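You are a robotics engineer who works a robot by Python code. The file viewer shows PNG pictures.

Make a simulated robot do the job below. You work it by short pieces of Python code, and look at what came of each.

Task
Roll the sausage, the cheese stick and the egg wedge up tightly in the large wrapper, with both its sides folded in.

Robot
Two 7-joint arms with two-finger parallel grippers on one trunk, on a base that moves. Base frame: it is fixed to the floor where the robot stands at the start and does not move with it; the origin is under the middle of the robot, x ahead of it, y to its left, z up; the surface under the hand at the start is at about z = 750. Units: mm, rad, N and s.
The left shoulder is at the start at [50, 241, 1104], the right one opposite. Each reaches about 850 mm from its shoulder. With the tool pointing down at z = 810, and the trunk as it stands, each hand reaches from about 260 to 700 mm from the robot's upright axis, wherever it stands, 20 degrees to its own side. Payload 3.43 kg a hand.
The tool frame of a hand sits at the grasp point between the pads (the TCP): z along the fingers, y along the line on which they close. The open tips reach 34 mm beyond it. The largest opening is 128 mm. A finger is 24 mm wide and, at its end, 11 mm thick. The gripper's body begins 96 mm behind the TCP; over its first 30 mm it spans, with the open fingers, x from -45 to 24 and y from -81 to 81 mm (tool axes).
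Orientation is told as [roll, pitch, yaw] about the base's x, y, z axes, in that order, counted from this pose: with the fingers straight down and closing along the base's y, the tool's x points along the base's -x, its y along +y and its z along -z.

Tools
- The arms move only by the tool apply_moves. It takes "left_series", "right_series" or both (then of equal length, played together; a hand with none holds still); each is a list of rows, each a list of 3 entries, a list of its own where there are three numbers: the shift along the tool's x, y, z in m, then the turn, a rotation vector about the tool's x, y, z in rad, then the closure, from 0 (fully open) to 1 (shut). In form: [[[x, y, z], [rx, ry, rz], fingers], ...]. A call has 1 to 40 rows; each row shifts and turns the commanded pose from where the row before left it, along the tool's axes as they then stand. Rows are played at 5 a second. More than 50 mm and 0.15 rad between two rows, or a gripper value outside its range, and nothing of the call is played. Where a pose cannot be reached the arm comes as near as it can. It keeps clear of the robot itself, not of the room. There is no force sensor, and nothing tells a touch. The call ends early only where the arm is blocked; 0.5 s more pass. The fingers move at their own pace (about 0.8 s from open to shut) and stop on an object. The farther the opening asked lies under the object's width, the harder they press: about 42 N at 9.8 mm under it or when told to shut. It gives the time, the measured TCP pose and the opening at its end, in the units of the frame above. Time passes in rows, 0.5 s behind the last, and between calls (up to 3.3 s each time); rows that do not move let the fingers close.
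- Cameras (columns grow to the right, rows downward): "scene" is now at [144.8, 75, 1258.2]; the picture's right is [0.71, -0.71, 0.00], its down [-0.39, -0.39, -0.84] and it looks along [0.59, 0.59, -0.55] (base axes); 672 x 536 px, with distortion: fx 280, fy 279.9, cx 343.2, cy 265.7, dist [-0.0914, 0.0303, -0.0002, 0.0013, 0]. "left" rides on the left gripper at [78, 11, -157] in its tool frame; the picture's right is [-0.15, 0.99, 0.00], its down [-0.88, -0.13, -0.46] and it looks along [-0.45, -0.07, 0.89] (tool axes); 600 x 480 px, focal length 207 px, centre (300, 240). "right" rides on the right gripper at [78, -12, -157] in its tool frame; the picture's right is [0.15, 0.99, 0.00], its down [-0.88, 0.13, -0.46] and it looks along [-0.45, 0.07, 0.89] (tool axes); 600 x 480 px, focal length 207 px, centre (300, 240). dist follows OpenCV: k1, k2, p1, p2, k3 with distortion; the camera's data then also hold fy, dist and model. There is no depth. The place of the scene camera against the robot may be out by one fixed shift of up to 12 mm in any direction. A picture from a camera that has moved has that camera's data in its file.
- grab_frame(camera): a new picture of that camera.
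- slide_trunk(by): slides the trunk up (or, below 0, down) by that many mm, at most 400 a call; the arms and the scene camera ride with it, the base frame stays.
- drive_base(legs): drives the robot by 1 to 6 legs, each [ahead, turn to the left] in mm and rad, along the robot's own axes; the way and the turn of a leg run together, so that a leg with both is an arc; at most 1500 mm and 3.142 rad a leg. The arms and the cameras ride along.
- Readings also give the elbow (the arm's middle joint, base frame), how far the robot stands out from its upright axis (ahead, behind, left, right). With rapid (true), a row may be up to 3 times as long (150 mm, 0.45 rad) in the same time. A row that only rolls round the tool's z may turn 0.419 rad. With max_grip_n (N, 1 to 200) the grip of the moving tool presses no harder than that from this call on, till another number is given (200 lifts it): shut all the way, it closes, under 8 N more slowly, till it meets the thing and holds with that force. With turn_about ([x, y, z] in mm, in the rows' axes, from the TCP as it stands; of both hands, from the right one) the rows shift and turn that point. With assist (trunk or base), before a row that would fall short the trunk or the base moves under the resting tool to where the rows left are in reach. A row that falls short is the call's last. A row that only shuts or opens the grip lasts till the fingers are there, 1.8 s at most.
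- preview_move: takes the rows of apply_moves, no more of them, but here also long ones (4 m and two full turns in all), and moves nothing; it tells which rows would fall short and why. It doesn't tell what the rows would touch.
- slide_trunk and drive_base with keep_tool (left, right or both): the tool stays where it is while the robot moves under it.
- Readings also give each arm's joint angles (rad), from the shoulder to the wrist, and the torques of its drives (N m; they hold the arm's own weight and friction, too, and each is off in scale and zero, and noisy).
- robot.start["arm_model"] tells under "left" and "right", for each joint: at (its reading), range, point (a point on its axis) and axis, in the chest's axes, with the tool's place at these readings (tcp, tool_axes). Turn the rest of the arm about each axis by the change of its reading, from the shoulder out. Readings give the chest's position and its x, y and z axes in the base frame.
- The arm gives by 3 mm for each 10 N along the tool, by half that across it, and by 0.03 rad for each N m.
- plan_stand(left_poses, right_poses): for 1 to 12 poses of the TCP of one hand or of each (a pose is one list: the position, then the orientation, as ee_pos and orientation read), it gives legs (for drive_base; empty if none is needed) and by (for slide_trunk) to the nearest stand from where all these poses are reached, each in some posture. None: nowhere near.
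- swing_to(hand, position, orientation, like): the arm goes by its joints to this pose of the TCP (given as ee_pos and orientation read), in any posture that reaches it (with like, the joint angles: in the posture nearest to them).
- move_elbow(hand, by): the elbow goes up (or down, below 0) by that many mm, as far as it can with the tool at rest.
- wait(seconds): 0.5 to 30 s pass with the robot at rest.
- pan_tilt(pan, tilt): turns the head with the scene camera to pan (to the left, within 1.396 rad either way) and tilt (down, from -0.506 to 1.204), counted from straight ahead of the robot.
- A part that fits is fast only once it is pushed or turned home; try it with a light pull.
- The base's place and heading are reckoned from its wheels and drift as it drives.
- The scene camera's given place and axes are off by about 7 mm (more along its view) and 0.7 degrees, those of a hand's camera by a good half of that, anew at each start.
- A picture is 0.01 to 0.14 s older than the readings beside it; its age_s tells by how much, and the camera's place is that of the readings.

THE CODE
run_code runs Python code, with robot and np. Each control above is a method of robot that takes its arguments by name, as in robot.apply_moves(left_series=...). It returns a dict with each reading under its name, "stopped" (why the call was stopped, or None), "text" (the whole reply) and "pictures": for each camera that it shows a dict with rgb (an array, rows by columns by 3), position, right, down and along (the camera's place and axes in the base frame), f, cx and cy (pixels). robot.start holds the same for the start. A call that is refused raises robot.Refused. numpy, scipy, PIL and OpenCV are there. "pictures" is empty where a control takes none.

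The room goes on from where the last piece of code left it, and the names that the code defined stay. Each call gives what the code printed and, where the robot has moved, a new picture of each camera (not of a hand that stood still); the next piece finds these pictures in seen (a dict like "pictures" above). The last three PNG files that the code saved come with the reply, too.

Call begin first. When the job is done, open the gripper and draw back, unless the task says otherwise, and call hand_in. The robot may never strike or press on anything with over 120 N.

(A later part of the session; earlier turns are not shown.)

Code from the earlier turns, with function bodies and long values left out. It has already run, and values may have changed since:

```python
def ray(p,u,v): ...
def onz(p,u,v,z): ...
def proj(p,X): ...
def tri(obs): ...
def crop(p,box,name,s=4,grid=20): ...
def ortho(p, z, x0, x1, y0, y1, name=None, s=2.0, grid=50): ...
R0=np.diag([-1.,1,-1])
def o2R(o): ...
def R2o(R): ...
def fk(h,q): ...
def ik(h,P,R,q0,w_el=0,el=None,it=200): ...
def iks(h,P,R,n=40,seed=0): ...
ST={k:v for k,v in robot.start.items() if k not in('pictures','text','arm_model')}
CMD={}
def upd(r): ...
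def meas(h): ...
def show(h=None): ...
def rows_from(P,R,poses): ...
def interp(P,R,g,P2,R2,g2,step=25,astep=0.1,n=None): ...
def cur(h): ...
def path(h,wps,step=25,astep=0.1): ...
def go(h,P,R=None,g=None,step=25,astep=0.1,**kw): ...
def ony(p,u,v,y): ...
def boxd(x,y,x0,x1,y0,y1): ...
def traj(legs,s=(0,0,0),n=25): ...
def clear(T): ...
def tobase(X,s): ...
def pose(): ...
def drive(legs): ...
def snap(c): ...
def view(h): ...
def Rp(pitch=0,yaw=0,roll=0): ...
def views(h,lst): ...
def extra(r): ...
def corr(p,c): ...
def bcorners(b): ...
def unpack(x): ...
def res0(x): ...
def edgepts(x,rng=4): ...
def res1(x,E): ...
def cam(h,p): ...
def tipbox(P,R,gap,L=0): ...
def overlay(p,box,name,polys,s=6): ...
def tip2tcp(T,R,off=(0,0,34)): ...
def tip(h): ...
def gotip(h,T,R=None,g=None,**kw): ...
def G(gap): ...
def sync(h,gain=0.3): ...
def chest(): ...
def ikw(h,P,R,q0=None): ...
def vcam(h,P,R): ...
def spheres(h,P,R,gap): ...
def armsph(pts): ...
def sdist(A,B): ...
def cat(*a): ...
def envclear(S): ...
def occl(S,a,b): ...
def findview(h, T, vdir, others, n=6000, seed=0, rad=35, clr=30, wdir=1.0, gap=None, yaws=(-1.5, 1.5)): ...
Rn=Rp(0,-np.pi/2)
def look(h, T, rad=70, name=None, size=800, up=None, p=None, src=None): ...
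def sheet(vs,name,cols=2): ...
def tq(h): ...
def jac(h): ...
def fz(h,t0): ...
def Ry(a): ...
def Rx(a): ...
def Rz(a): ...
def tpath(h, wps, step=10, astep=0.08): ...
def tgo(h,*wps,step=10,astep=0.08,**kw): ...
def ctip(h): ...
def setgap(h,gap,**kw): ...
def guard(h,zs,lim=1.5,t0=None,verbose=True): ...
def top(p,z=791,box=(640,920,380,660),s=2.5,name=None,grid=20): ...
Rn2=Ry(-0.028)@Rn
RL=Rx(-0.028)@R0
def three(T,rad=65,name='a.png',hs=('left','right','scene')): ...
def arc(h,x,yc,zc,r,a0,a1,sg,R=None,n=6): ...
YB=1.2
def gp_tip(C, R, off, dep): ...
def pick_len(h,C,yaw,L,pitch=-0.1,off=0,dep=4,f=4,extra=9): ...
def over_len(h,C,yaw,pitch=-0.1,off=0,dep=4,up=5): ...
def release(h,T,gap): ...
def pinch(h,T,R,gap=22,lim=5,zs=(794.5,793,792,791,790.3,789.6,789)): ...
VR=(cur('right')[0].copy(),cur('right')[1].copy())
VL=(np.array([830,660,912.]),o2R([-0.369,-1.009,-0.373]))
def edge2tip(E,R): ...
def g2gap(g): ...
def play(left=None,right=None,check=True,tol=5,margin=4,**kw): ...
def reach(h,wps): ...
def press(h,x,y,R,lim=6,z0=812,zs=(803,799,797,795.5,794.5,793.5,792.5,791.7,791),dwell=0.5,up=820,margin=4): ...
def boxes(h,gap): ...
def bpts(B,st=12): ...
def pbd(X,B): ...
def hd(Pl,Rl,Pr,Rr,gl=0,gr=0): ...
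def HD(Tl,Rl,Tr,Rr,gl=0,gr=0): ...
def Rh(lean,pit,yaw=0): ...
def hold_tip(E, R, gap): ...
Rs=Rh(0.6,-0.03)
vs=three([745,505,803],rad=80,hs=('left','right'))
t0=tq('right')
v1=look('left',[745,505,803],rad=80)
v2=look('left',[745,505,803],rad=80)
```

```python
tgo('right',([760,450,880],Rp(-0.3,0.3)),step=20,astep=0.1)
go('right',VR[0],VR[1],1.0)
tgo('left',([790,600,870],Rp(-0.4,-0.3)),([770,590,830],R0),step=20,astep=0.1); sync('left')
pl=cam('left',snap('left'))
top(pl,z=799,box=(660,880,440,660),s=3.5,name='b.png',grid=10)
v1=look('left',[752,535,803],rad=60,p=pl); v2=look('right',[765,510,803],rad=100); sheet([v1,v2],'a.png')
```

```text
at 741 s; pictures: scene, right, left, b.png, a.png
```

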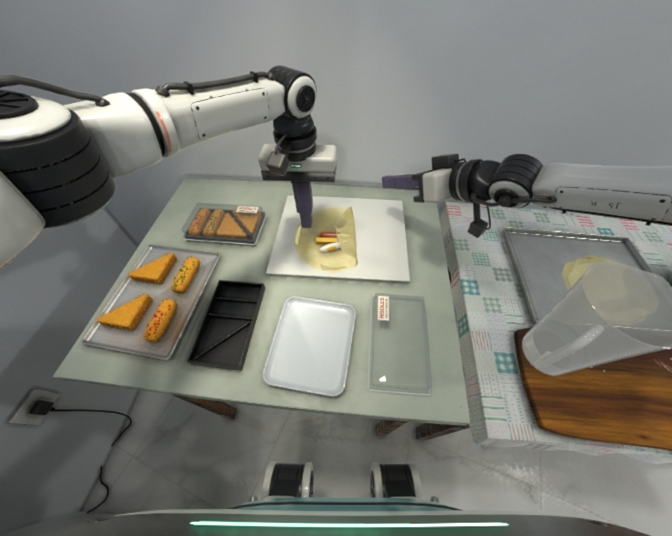

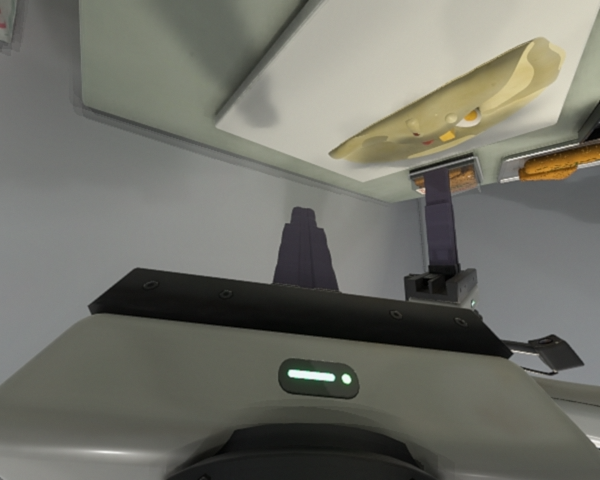

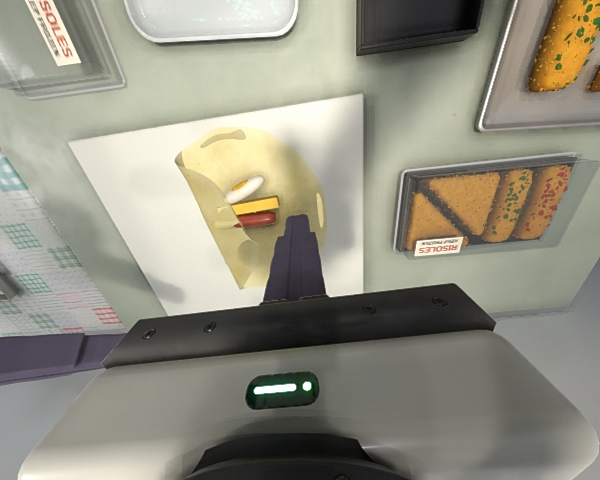

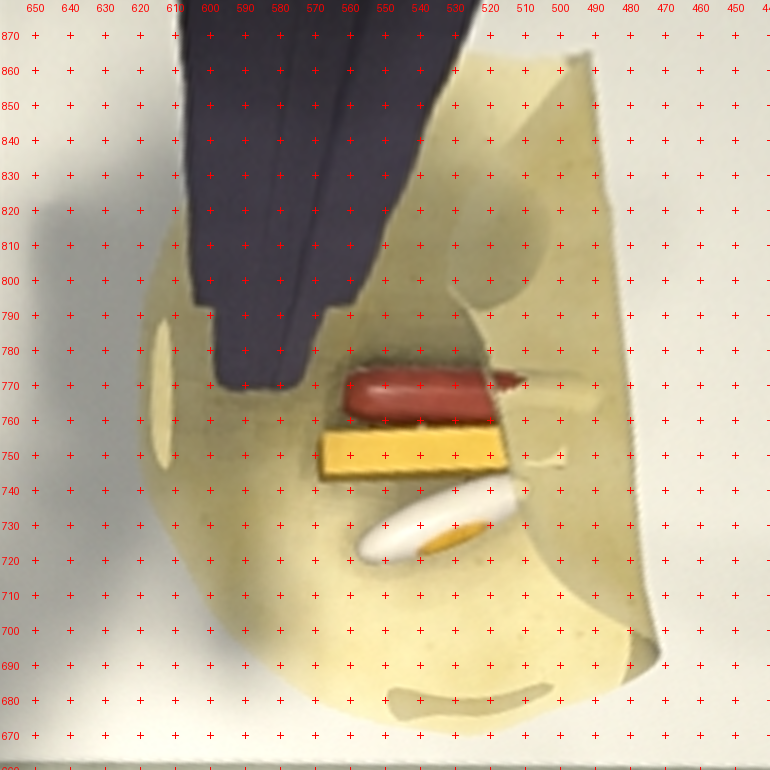

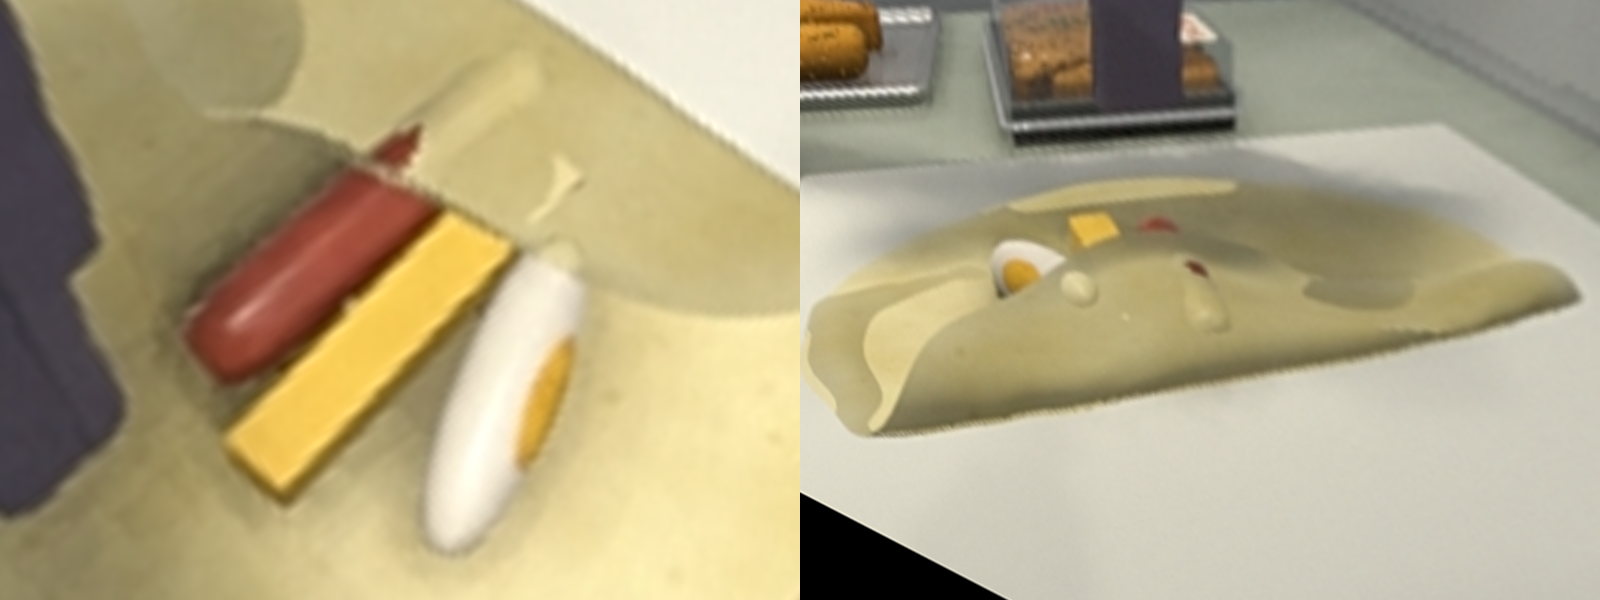

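```python
def push_end(x,y_face,R=Rn,half=12,g=1.0,y0=None):
    y1=y_face+YB+half; y0=y0 or y1+16
    tgo('left',([x,y0,822],R,g),([x,y0,810],R),step=12,astep=0.12,max_grip_n=200); sync('left')
    tgo('left',([x,y0,797],R),step=6); tgo('left',([x,y1,797],R),step=2); print(tip('left'))
    tgo('left',([x,y1+5,798],R),([x,y1+6,824],R),step=8)
push_end(748,560.8)
yq=542+YB
tgo('left',([747,yq,826],Rn,G(66)),step=15,max_grip_n=200); sync('left')
tgo('left',([747,yq,810],Rn),step=8); sync('left'); tgo('left',([747,yq,795.8],Rn),step=4)
# keep the front finger near the sausage while the rear one comes in
tgo('left',([750,yq,795.8],Rn,G(56)),([752.5,yq,795.8],Rn,G(48)),step=1,max_grip_n=3); upd(robot.wait(seconds=0.5))
tgo('left',([754.5,yq,795.8],Rn,G(41)),step=1); upd(robot.wait(seconds=0.5)); print(ST['left_finger_gap'])
v1=look('left',[755,535,803],rad=55)
setgap('left',48); tgo('left',([754.5,yq,830],Rn),step=8)
pl=cam('left',snap('left'))
top(pl,z=799,box=(700,810,470,600),s=6,name='b.png',grid=10)
v2=look('left',[755,535,803],rad=55,p=pl); sheet([v1,v2],'a.png')
```

```text
[748.632 573.8   796.1  ]
42.8
at 758 s; pictures: scene, left, b.png, a.png
```

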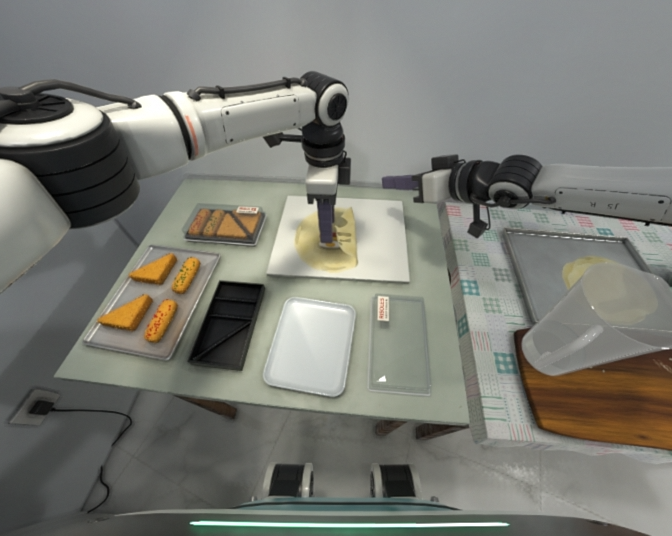

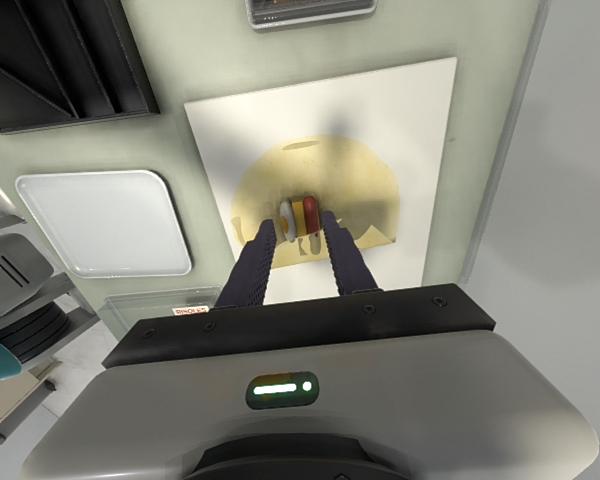

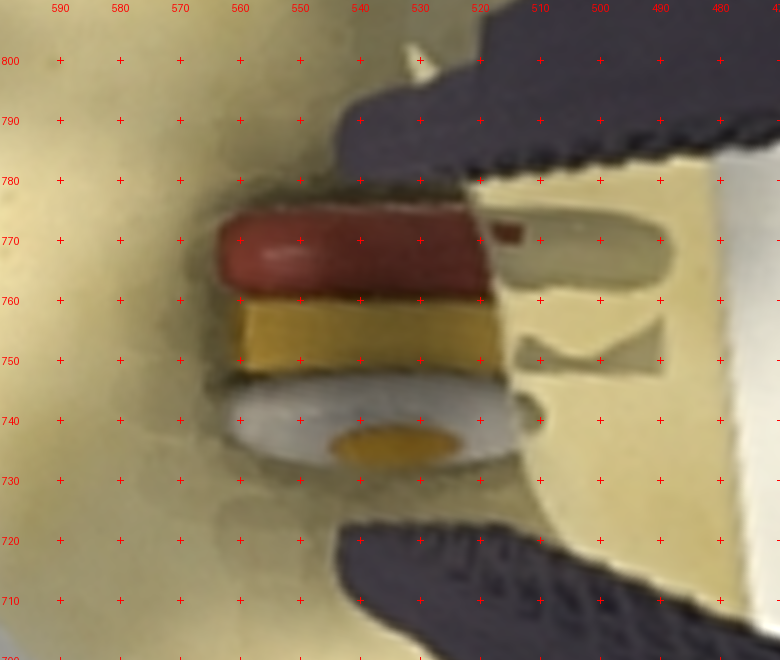

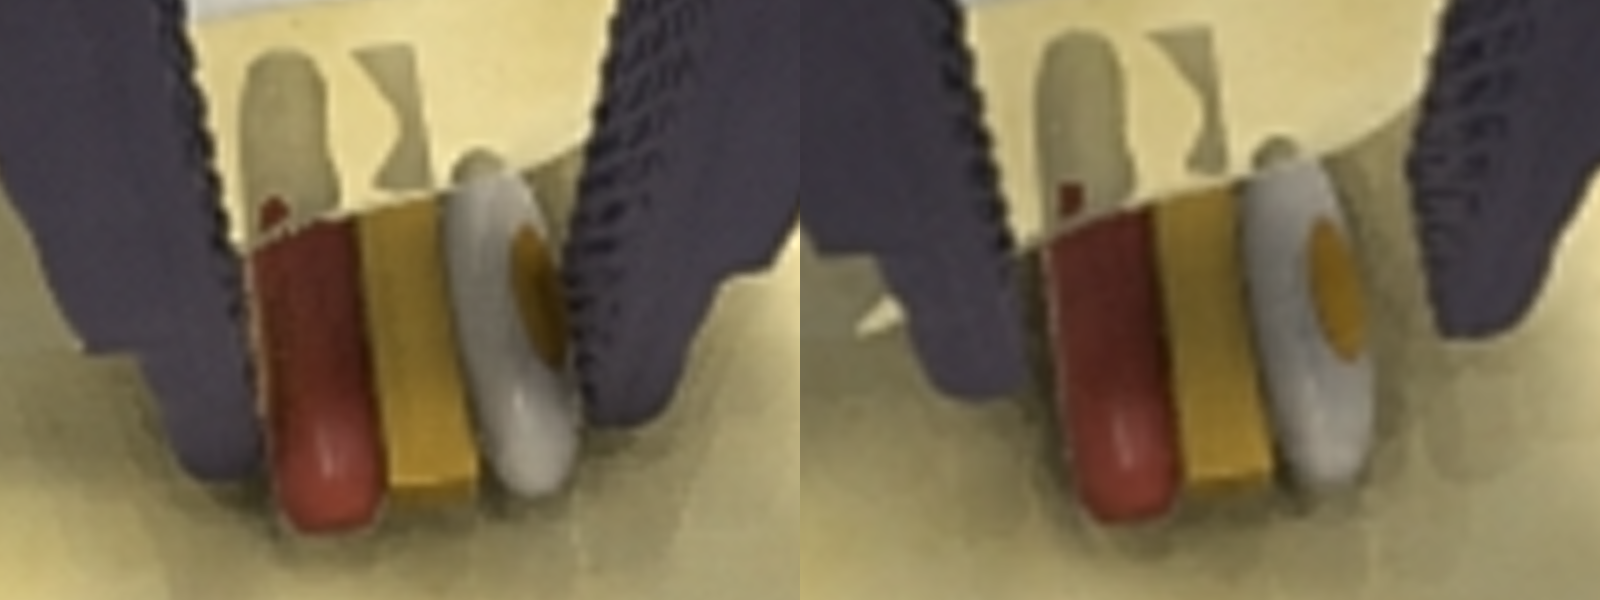

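```python
push_end(734.5,552.5,y0=585)
tgo('left',([770,613,825],RL,G(22)),([770,613,803],RL),step=15,astep=0.12,max_grip_n=200); sync('left')
pl=cam('left',snap('left'))
top(pl,z=791.5,box=(660,880,440,660),s=3.5,name='b.png',grid=10)
v1=look('left',[760,570,800],rad=70,p=pl); v2=look('right',[765,510,803],rad=100); sheet([v1,v2],'a.png')
```

```text
[734.832 566.9   796.3  ]
at 768 s; pictures: scene, left, b.png, a.png
```

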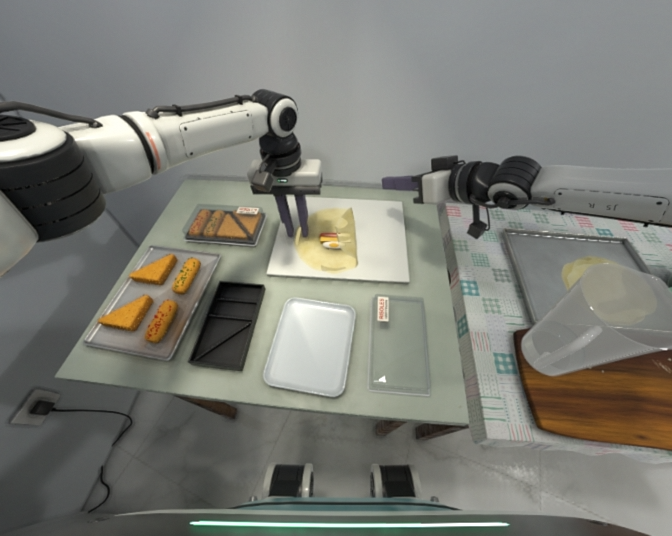

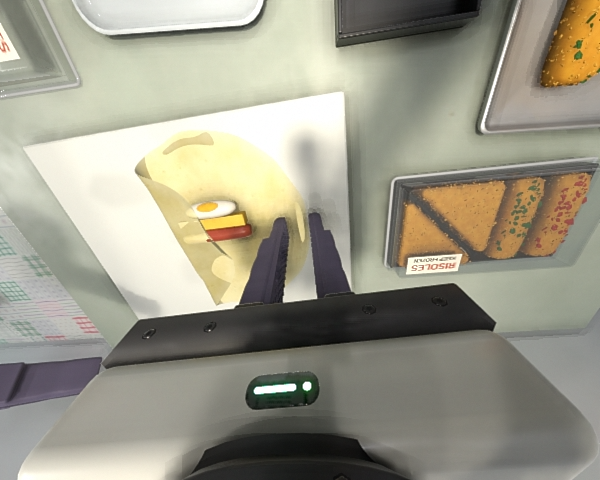

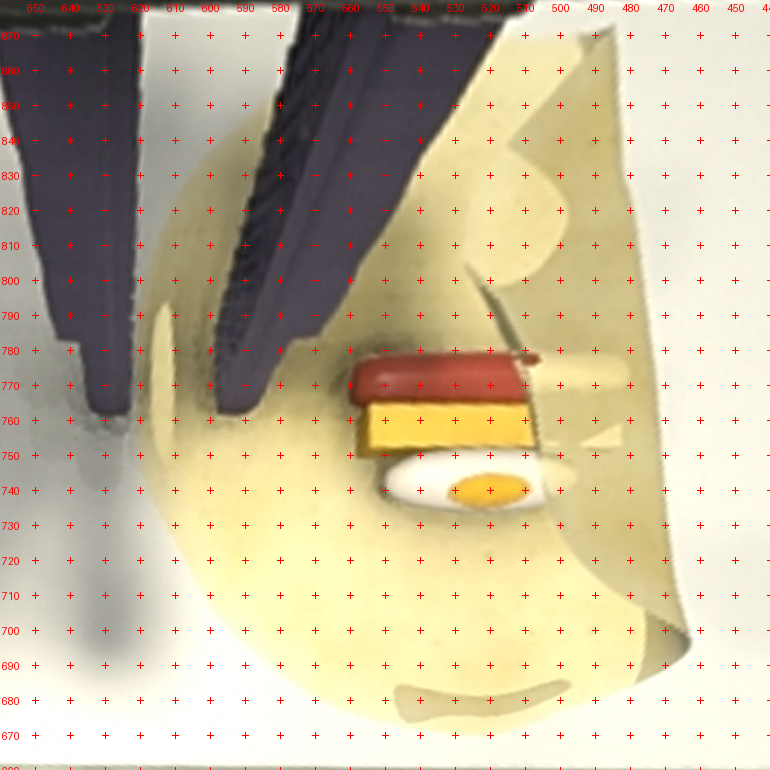

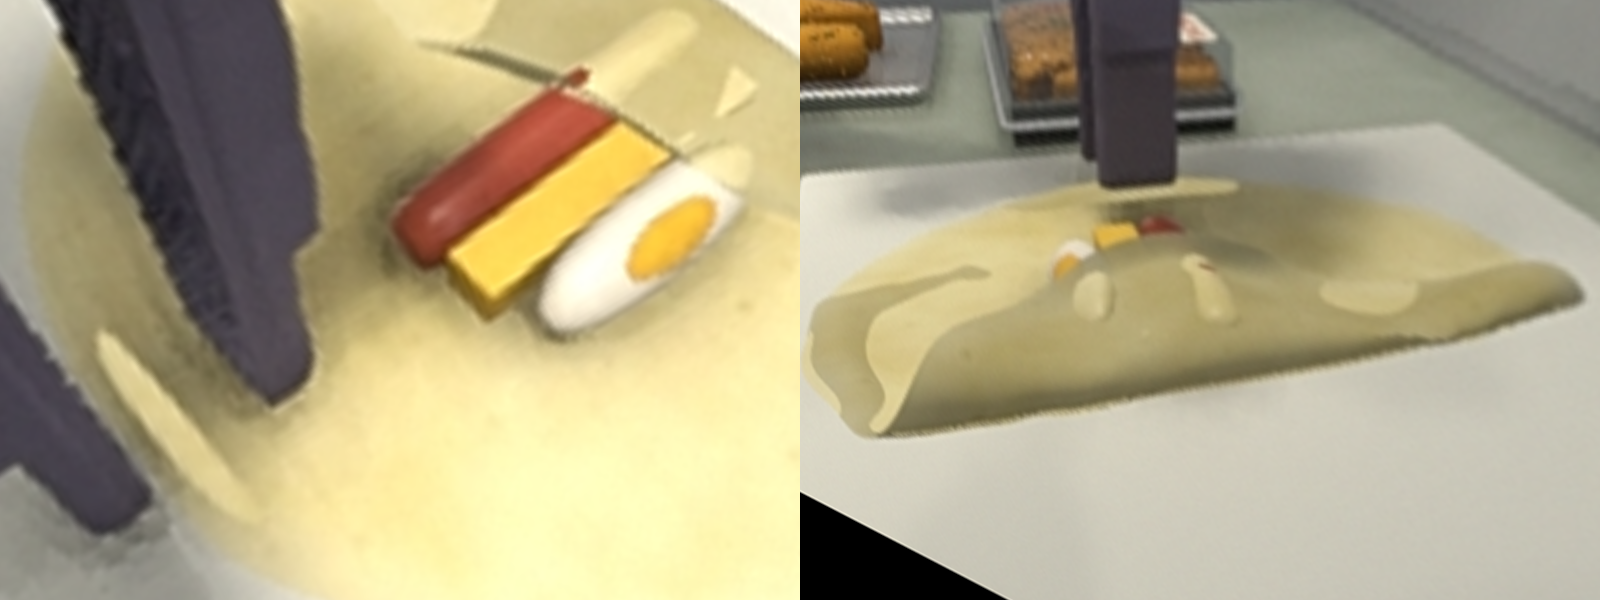

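```python
ok=pinch('left',[770,614.5],RL)
pl=cam('left',snap('left'))
top(pl,z=799,box=(660,880,440,660),s=3.5,name='b.png',grid=10)
```

```text
guard [(794.5, 793.6, -0.7), (793.0, 793.6, 0.3), (792.0, 793.5, 1.6), (791.0, 793.5, 3.6), (790.3, 793.4, 4.8), (789.6, 793.4, 4.8), (789.0, 793.4, 6.1)]
pinch gap 2.7 [770.232 613.444 793.22 ] [-0.034, -0.001, -0.002]
at 774 s; pictures: scene, left, b.png
```

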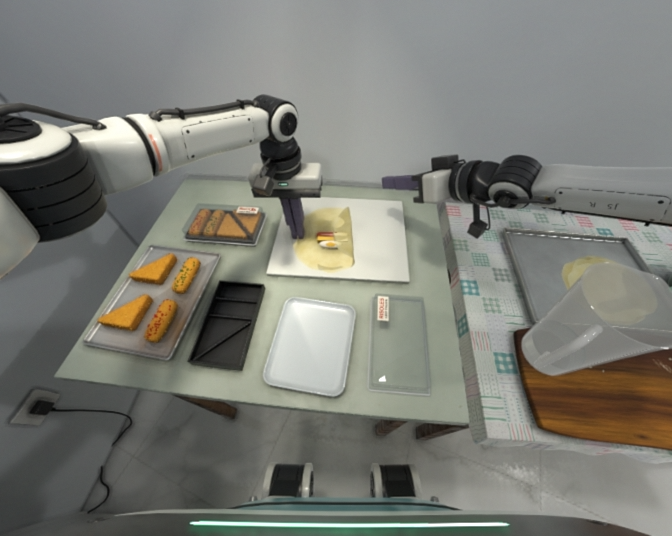

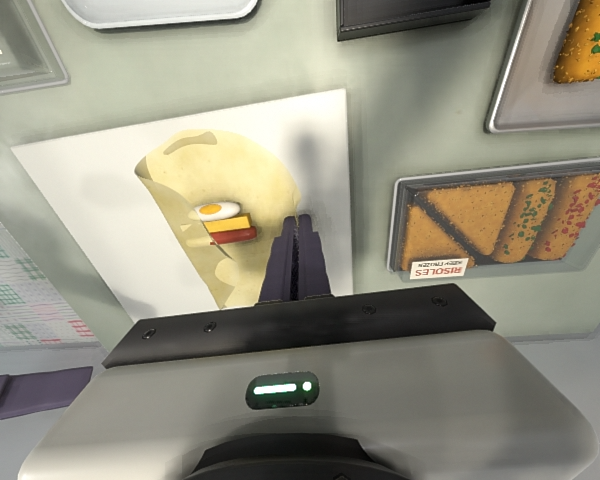

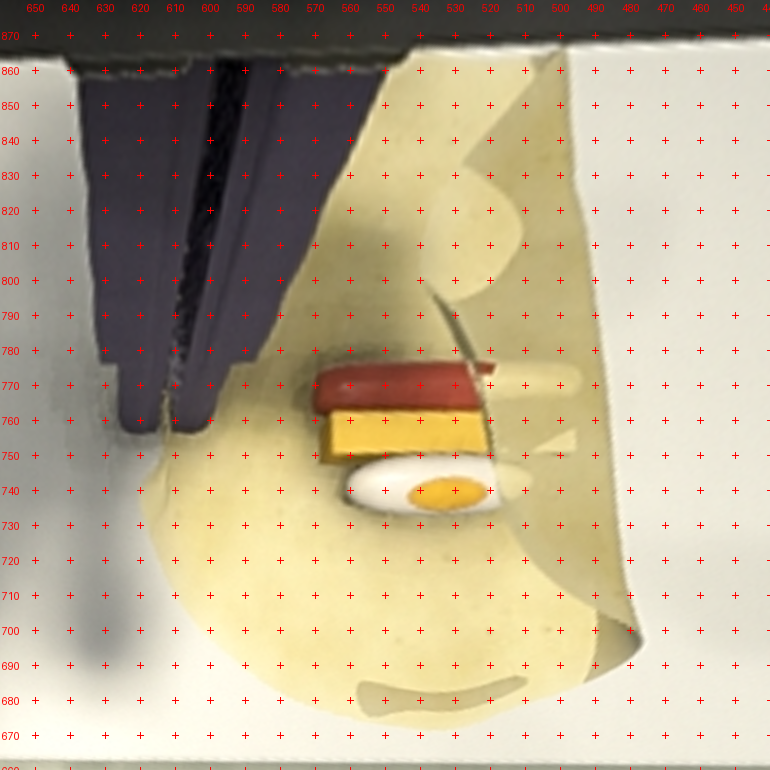

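```python
x=770
tgo('left',([x,613.6,797],RL),*arc('left',x,572,793.3,40.3,0.2,1.57,1,RL,n=7),step=8)
tgo('left',([x,563.5,833],),([x,556,829.5],),([x,550,824.5],),([x,546,819],),step=6)
tgo('left',([x,545,820.5],Rx(-0.35)@R0),astep=0.07)
Pl,Rl=meas('left')
for pit,yaw,xx in ((-0.87,1.2,820),(-0.87,1.0,822),(-0.87,0.85,826),(-0.75,1.0,822),(-0.95,1.0,824)):
    R=Rp(pit,yaw); T=edge2tip([xx,552,794],R)
    print(pit,yaw,xx,reach('right',[(T+[5,-50,55],R),(T+[0,0,30],R),(T,R)]),[HD(tip('left'),Rl,T+[0,0,dz],R) for dz in (0,15,30)],'near',HD([690,535,793],Rn,T,R,22),HD([745,535,860],Rn,T,R,0),HD([770,535,825],Rn,T,R,0))
vs=three([768,540,805],rad=75,hs=('left','right'))
sheet(vs,'a.png'); print(tip('left'),ST['left_finger_gap'])
top(vs[0]['src'],z=799,box=(660,880,440,660),s=3.5,name='b.png',grid=10)
```

```text
-0.87 1.2 820 True [np.float64(3.2), np.float64(3.4), np.float64(3.8)] near -14.5 -1.8 -7.3
-0.87 1.0 822 True [np.float64(-1.1), np.float64(-1.1), np.float64(0.0)] near -15.4 -12.2 -12.9
-0.87 0.85 826 True [np.float64(-3.4), np.float64(-3.4), np.float64(-1.9)] near -24.9 -14.3 -15.4
-0.75 1.0 822 True [np.float64(-1.1), np.float64(-2.2), np.float64(-7.2)] near -26.6 -14.8 -25.0
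-0.95 1.0 824 True [np.float64(0.6), np.float64(0.6), np.float64(1.7)] near -14.0 -7.1 -8.3
[769.636 546.11  821.573] 2.7
at 781 s; pictures: scene, left, a.png, b.png
```

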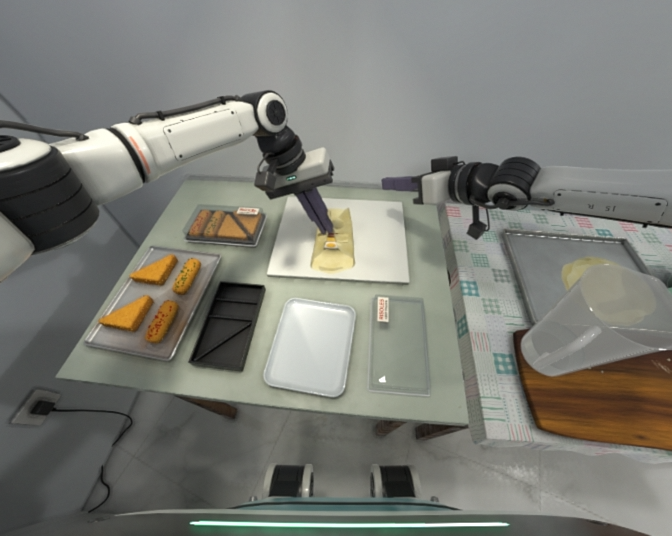

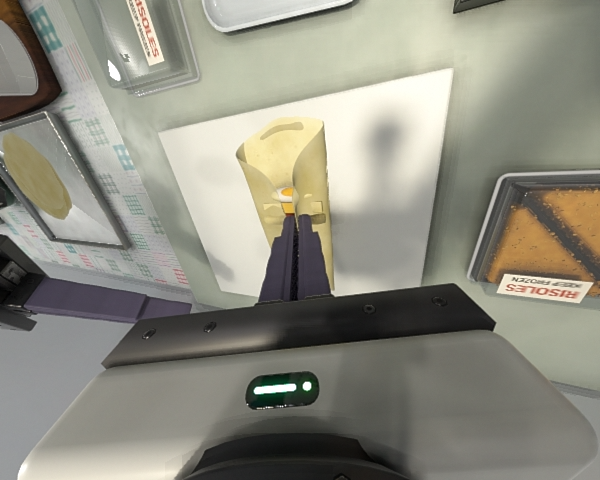

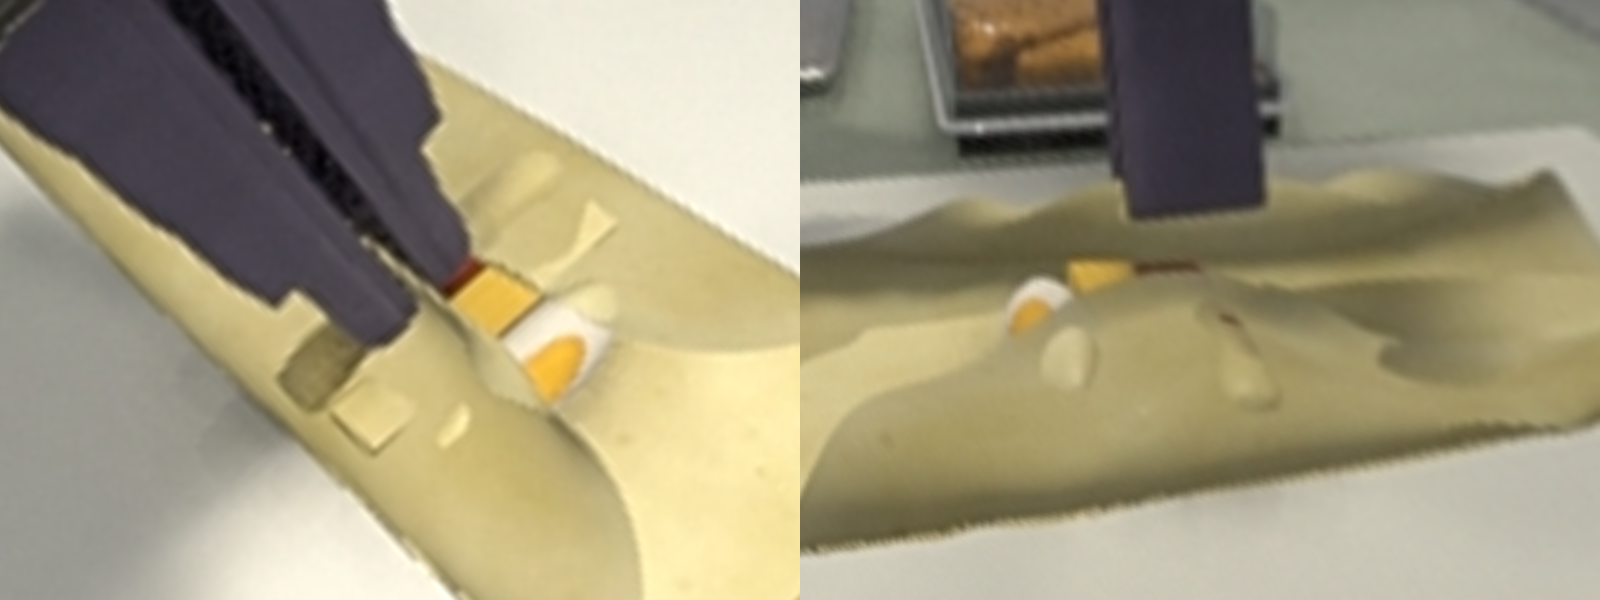

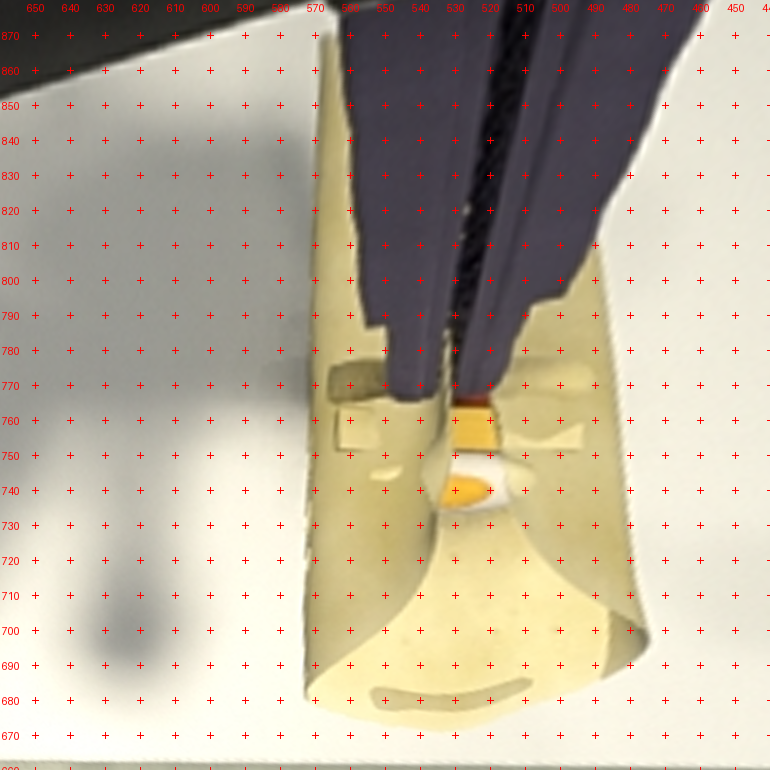

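```python
Pl,Rl=meas('left')
for pit,yaw,xx in ((-0.87,1.3,818),(-0.95,1.3,818),(-1.0,1.25,818),(-1.0,1.35,815),(-0.95,1.4,812),(-1.02,1.2,822)):
    R=Rp(pit,yaw); T=edge2tip([xx,552,794],R); Pc=tip2tcp(T,R)+R@np.array([112,-12,-148])
    print(pit,yaw,xx,reach('right',[(T+[5,-50,55],R),(T+[0,0,30],R),(T,R)]),[float(HD(tip('left')+[-3,0,0],Rl,T+[0,0,dz],R)) for dz in (0,15,30)],'near',[float(HD([690,535,793],Rx(-l)@Rn,T,R,22)) for l in (0,0.15)],HD([745,535,860],Rn,T,R,0),'cam',np.round(Pc))
```

```text
-0.87 1.3 818 True [6.8, 7.4, 7.1] near [-12.0, 3.4] 7.2 cam [775. 353. 835.]
-0.95 1.3 818 True [8.5, 7.9, 7.8] near [-2.1, 13.6] 16.8 cam [774. 350. 819.]
-1.0 1.25 818 True [8.8, 6.8, 7.6] near [1.9, 17.3] 17.8 cam [764. 352. 808.]
-1.0 1.35 815 True [10.3, 8.5, 9.6] near [7.5, 23.3] 21.3 cam [781. 347. 808.]
-0.95 1.4 812 True [8.2, 7.4, 7.9] near [3.2, 19.9] 20.4 cam [789. 347. 819.]
-1.02 1.2 822 True [10.1, 8.2, 9.4] near [1.9, 17.0] 14.9 cam [758. 354. 804.]
at 781 s; pictures: scene
```

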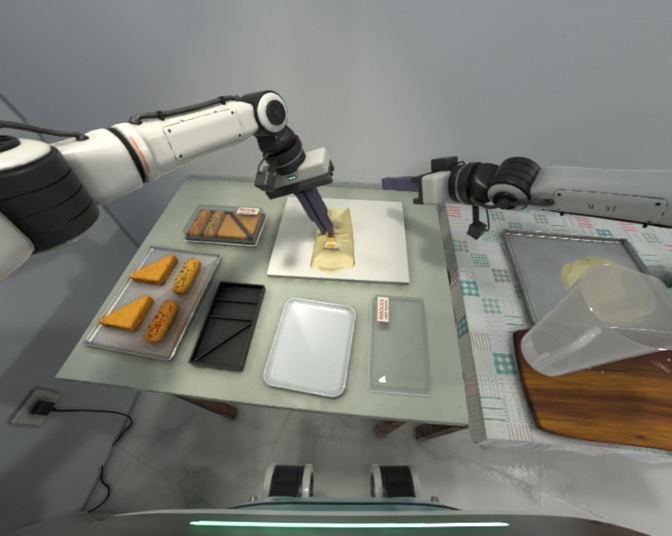

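```python
RHR=Rp(-0.97,1.4)
tgo('left',([767,545,820.5],),step=2)
T=edge2tip([815,553,801],RHR); print(T)
tgo('right',(T+[0,-60,55],RHR),step=20,astep=0.1); sync('right')
print(ST['right_elbow'],ST['right_joint angles'],hd(*meas('left'),*meas('right')))
look('right',[790,550,805],rad=75,name='a.png');
```

```text
[816.153 559.685 810.899]
[543.9, 196.9, 1186.7] [1.674, 0.237, -2.58, 0.93, -2.588, -0.798, -1.937] 40.42615083809847
at 784 s; pictures: scene, right, left, a.png
```

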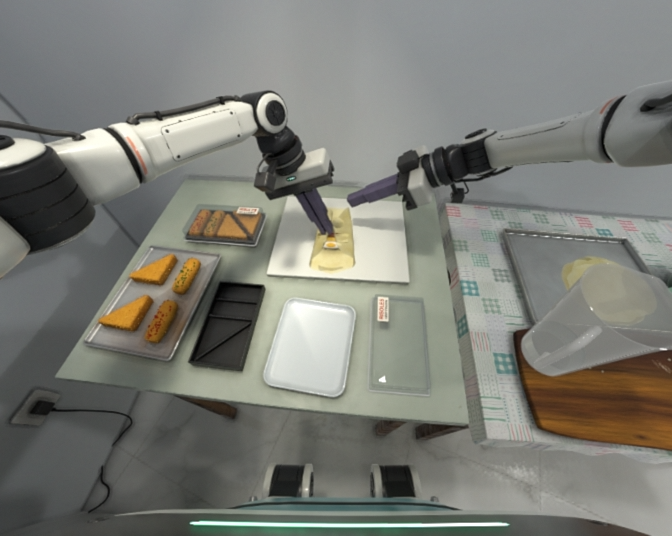

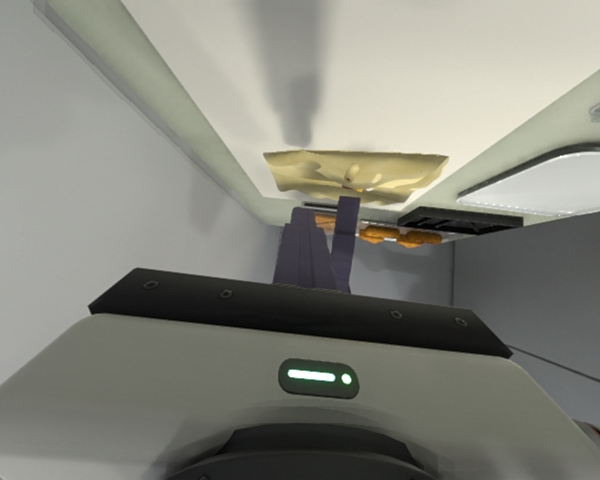

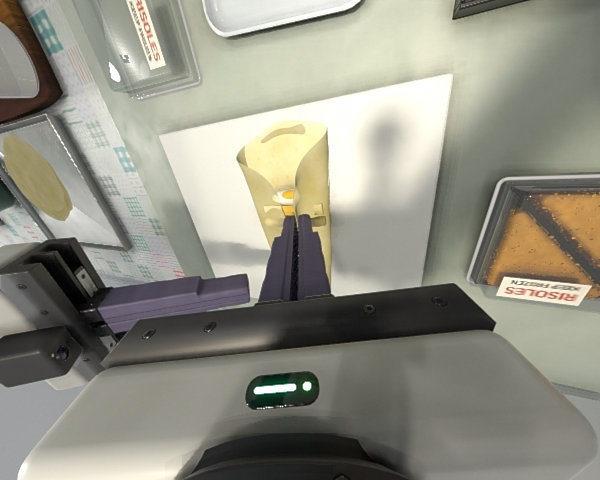

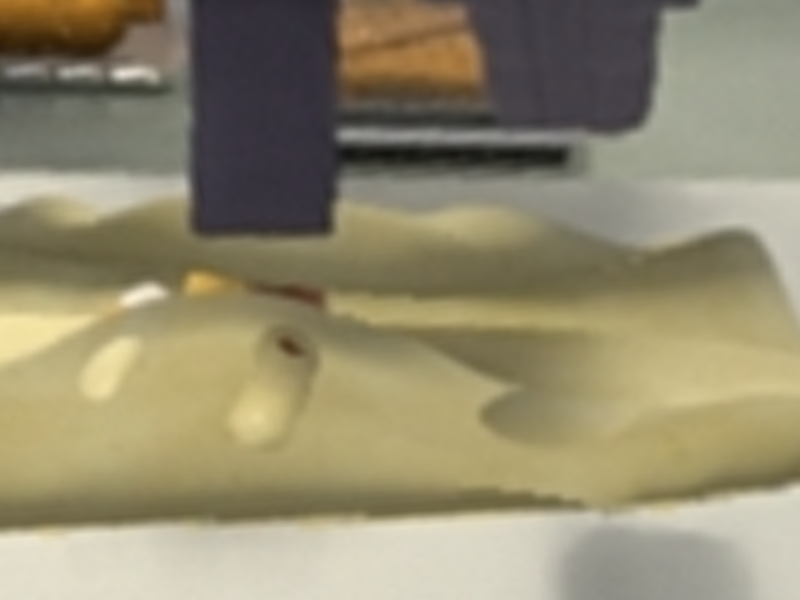

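```python
tgo('right',(edge2tip([817,558,835],RHR),RHR),step=15); sync('right')
v1=look('right',[795,550,805],rad=65)
tgo('right',(edge2tip([817,557,815],RHR),),(edge2tip([817,553,800],RHR),),step=4)
v2=look('right',[795,550,805],rad=65)
sheet([v1,v2],'a.png'); print(tip('right')+12*RHR[:,0],hd(*meas('left'),*meas('right')))
top(cam('left',snap('left')),z=799,box=(660,880,440,660),s=3.5,name='b.png',grid=10)
```

```text
[816.865 552.662 799.581] 9.319505130831331
at 788 s; pictures: scene, right, a.png, b.png
```

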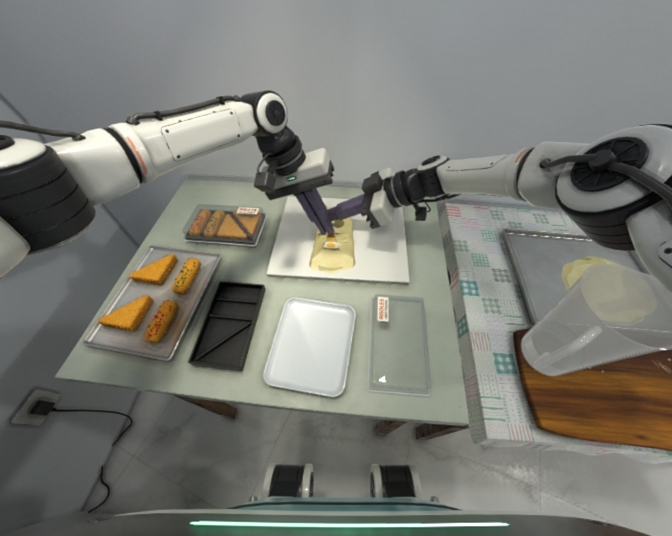

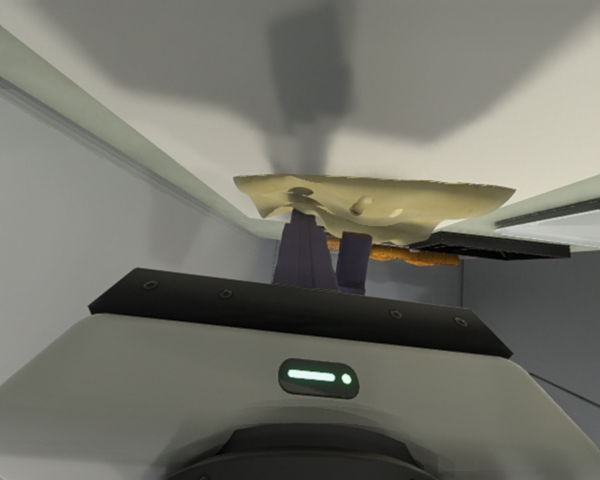

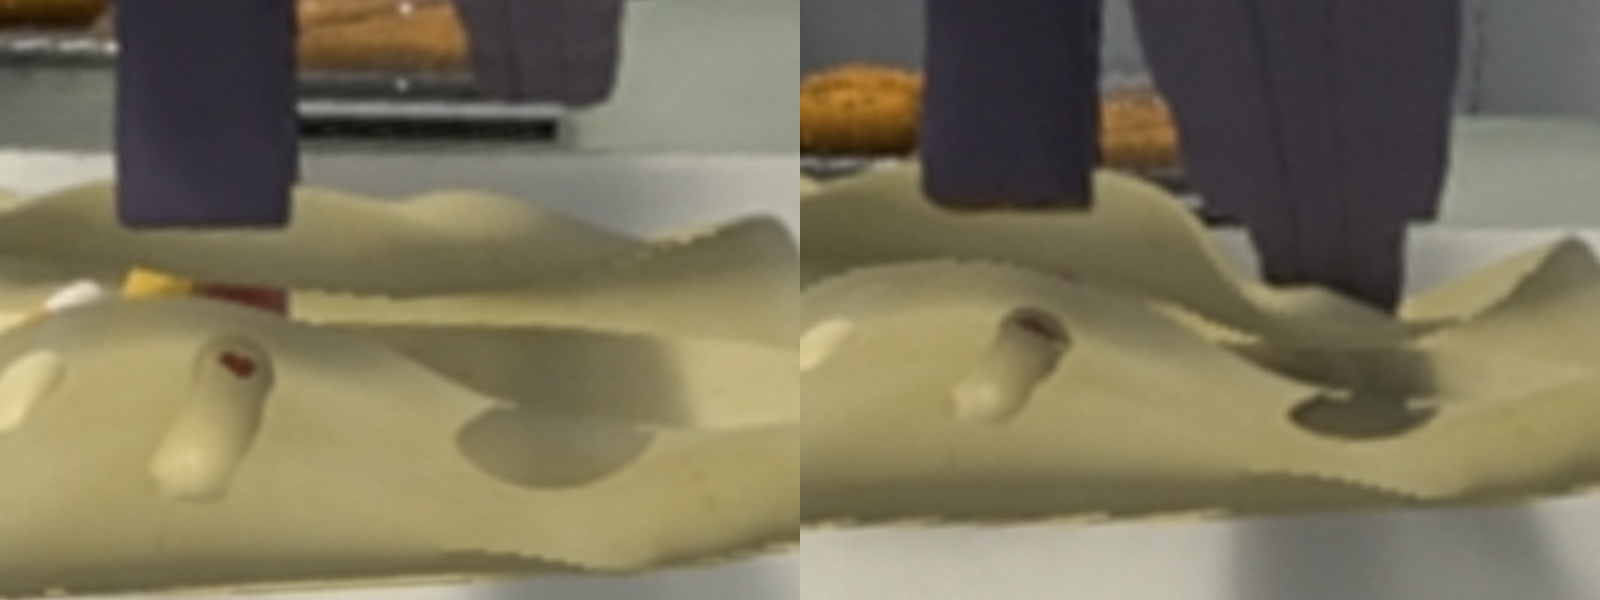

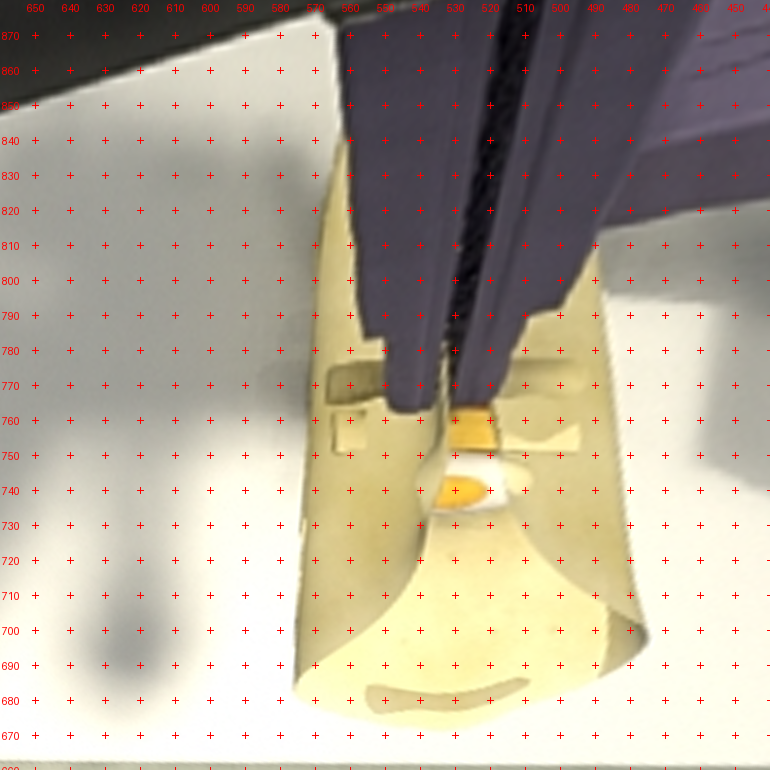

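```python
tgo('right',(edge2tip([817,552,796.5],RHR),),step=2)
Rl=CMD['left'][1]; T=ctip('left'); u=-Rl[:,1]
tgo('left',(T+4*u,None,G(8)),step=3,max_grip_n=200,margin=2)
tgo('left',(T+10*u,None,G(20)),step=3,margin=2)
tgo('left',(T+10*u+[-3,0,8],),(T+[-25,0,35],),step=8,margin=2)
upd(robot.wait(seconds=0.5))
vs=three([765,540,805],rad=85,hs=('left','right'))
sheet(vs,'a.png')
top(vs[0]['src'],z=799,box=(660,880,440,660),s=3.5,name='b.png',grid=10)
```

```text
at 793 s; pictures: scene, right, left, a.png, b.png
```

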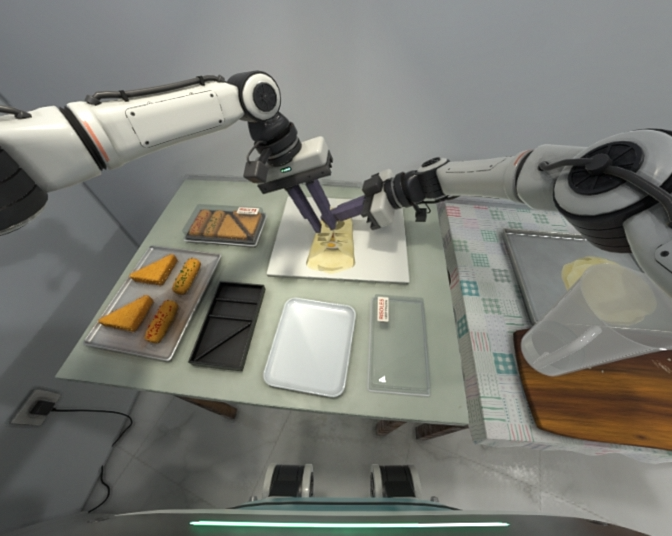

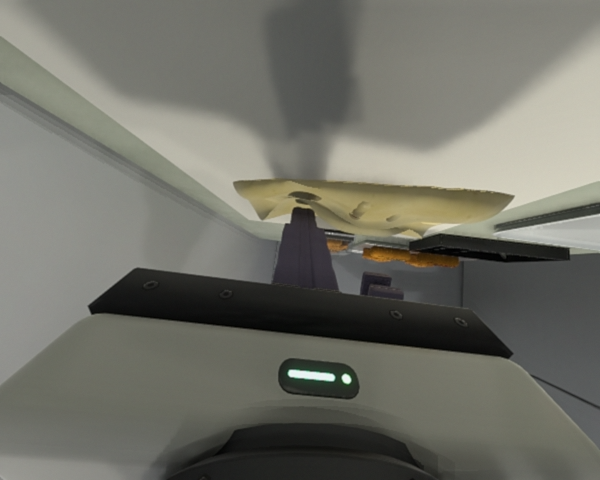

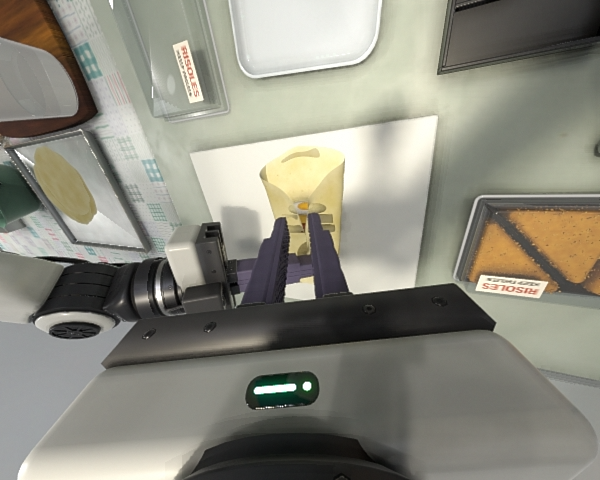

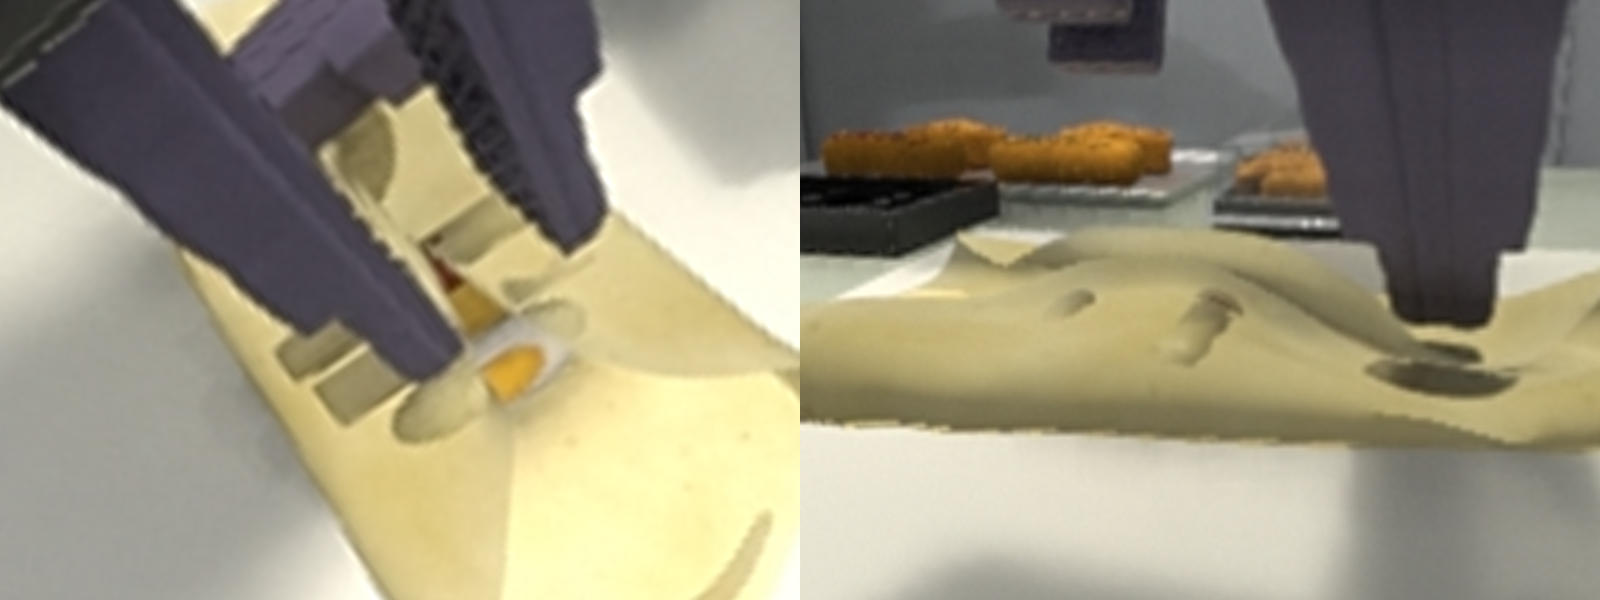

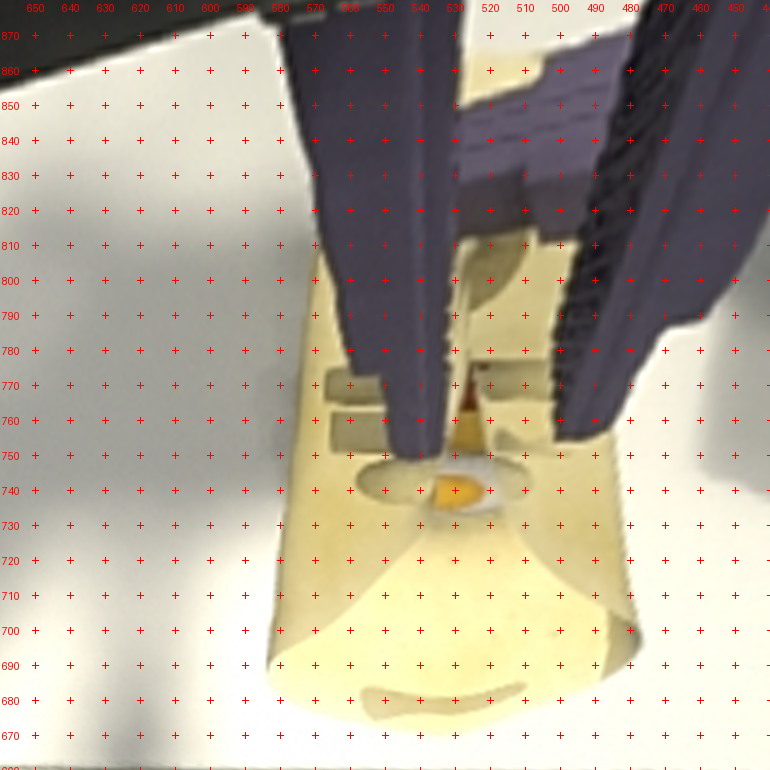

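```python
tgo('left',([700,580,850],Rx(-0.2)@Rp(0,-0.6),G(22)),([682,570,835],Rn2),([680,534.5,820],Rn2),([680,534.5,802],Rn2),step=15,astep=0.12,margin=3); sync('left')
print(hd(*meas('left'),*meas('right'),22,0),tip('left'))
pl=cam('left',snap('left'))
top(pl,z=791.5,box=(640,860,440,660),s=3.5,name='b.png',grid=10)
v1=look('left',[710,532,798],rad=70,p=pl); v2=look('right',[730,530,805],rad=90); sheet([v1,v2],'a.png')
```

```text
11.284946390652383 [679.686 535.33  801.114]
at 797 s; pictures: scene, left, b.png, a.png
```

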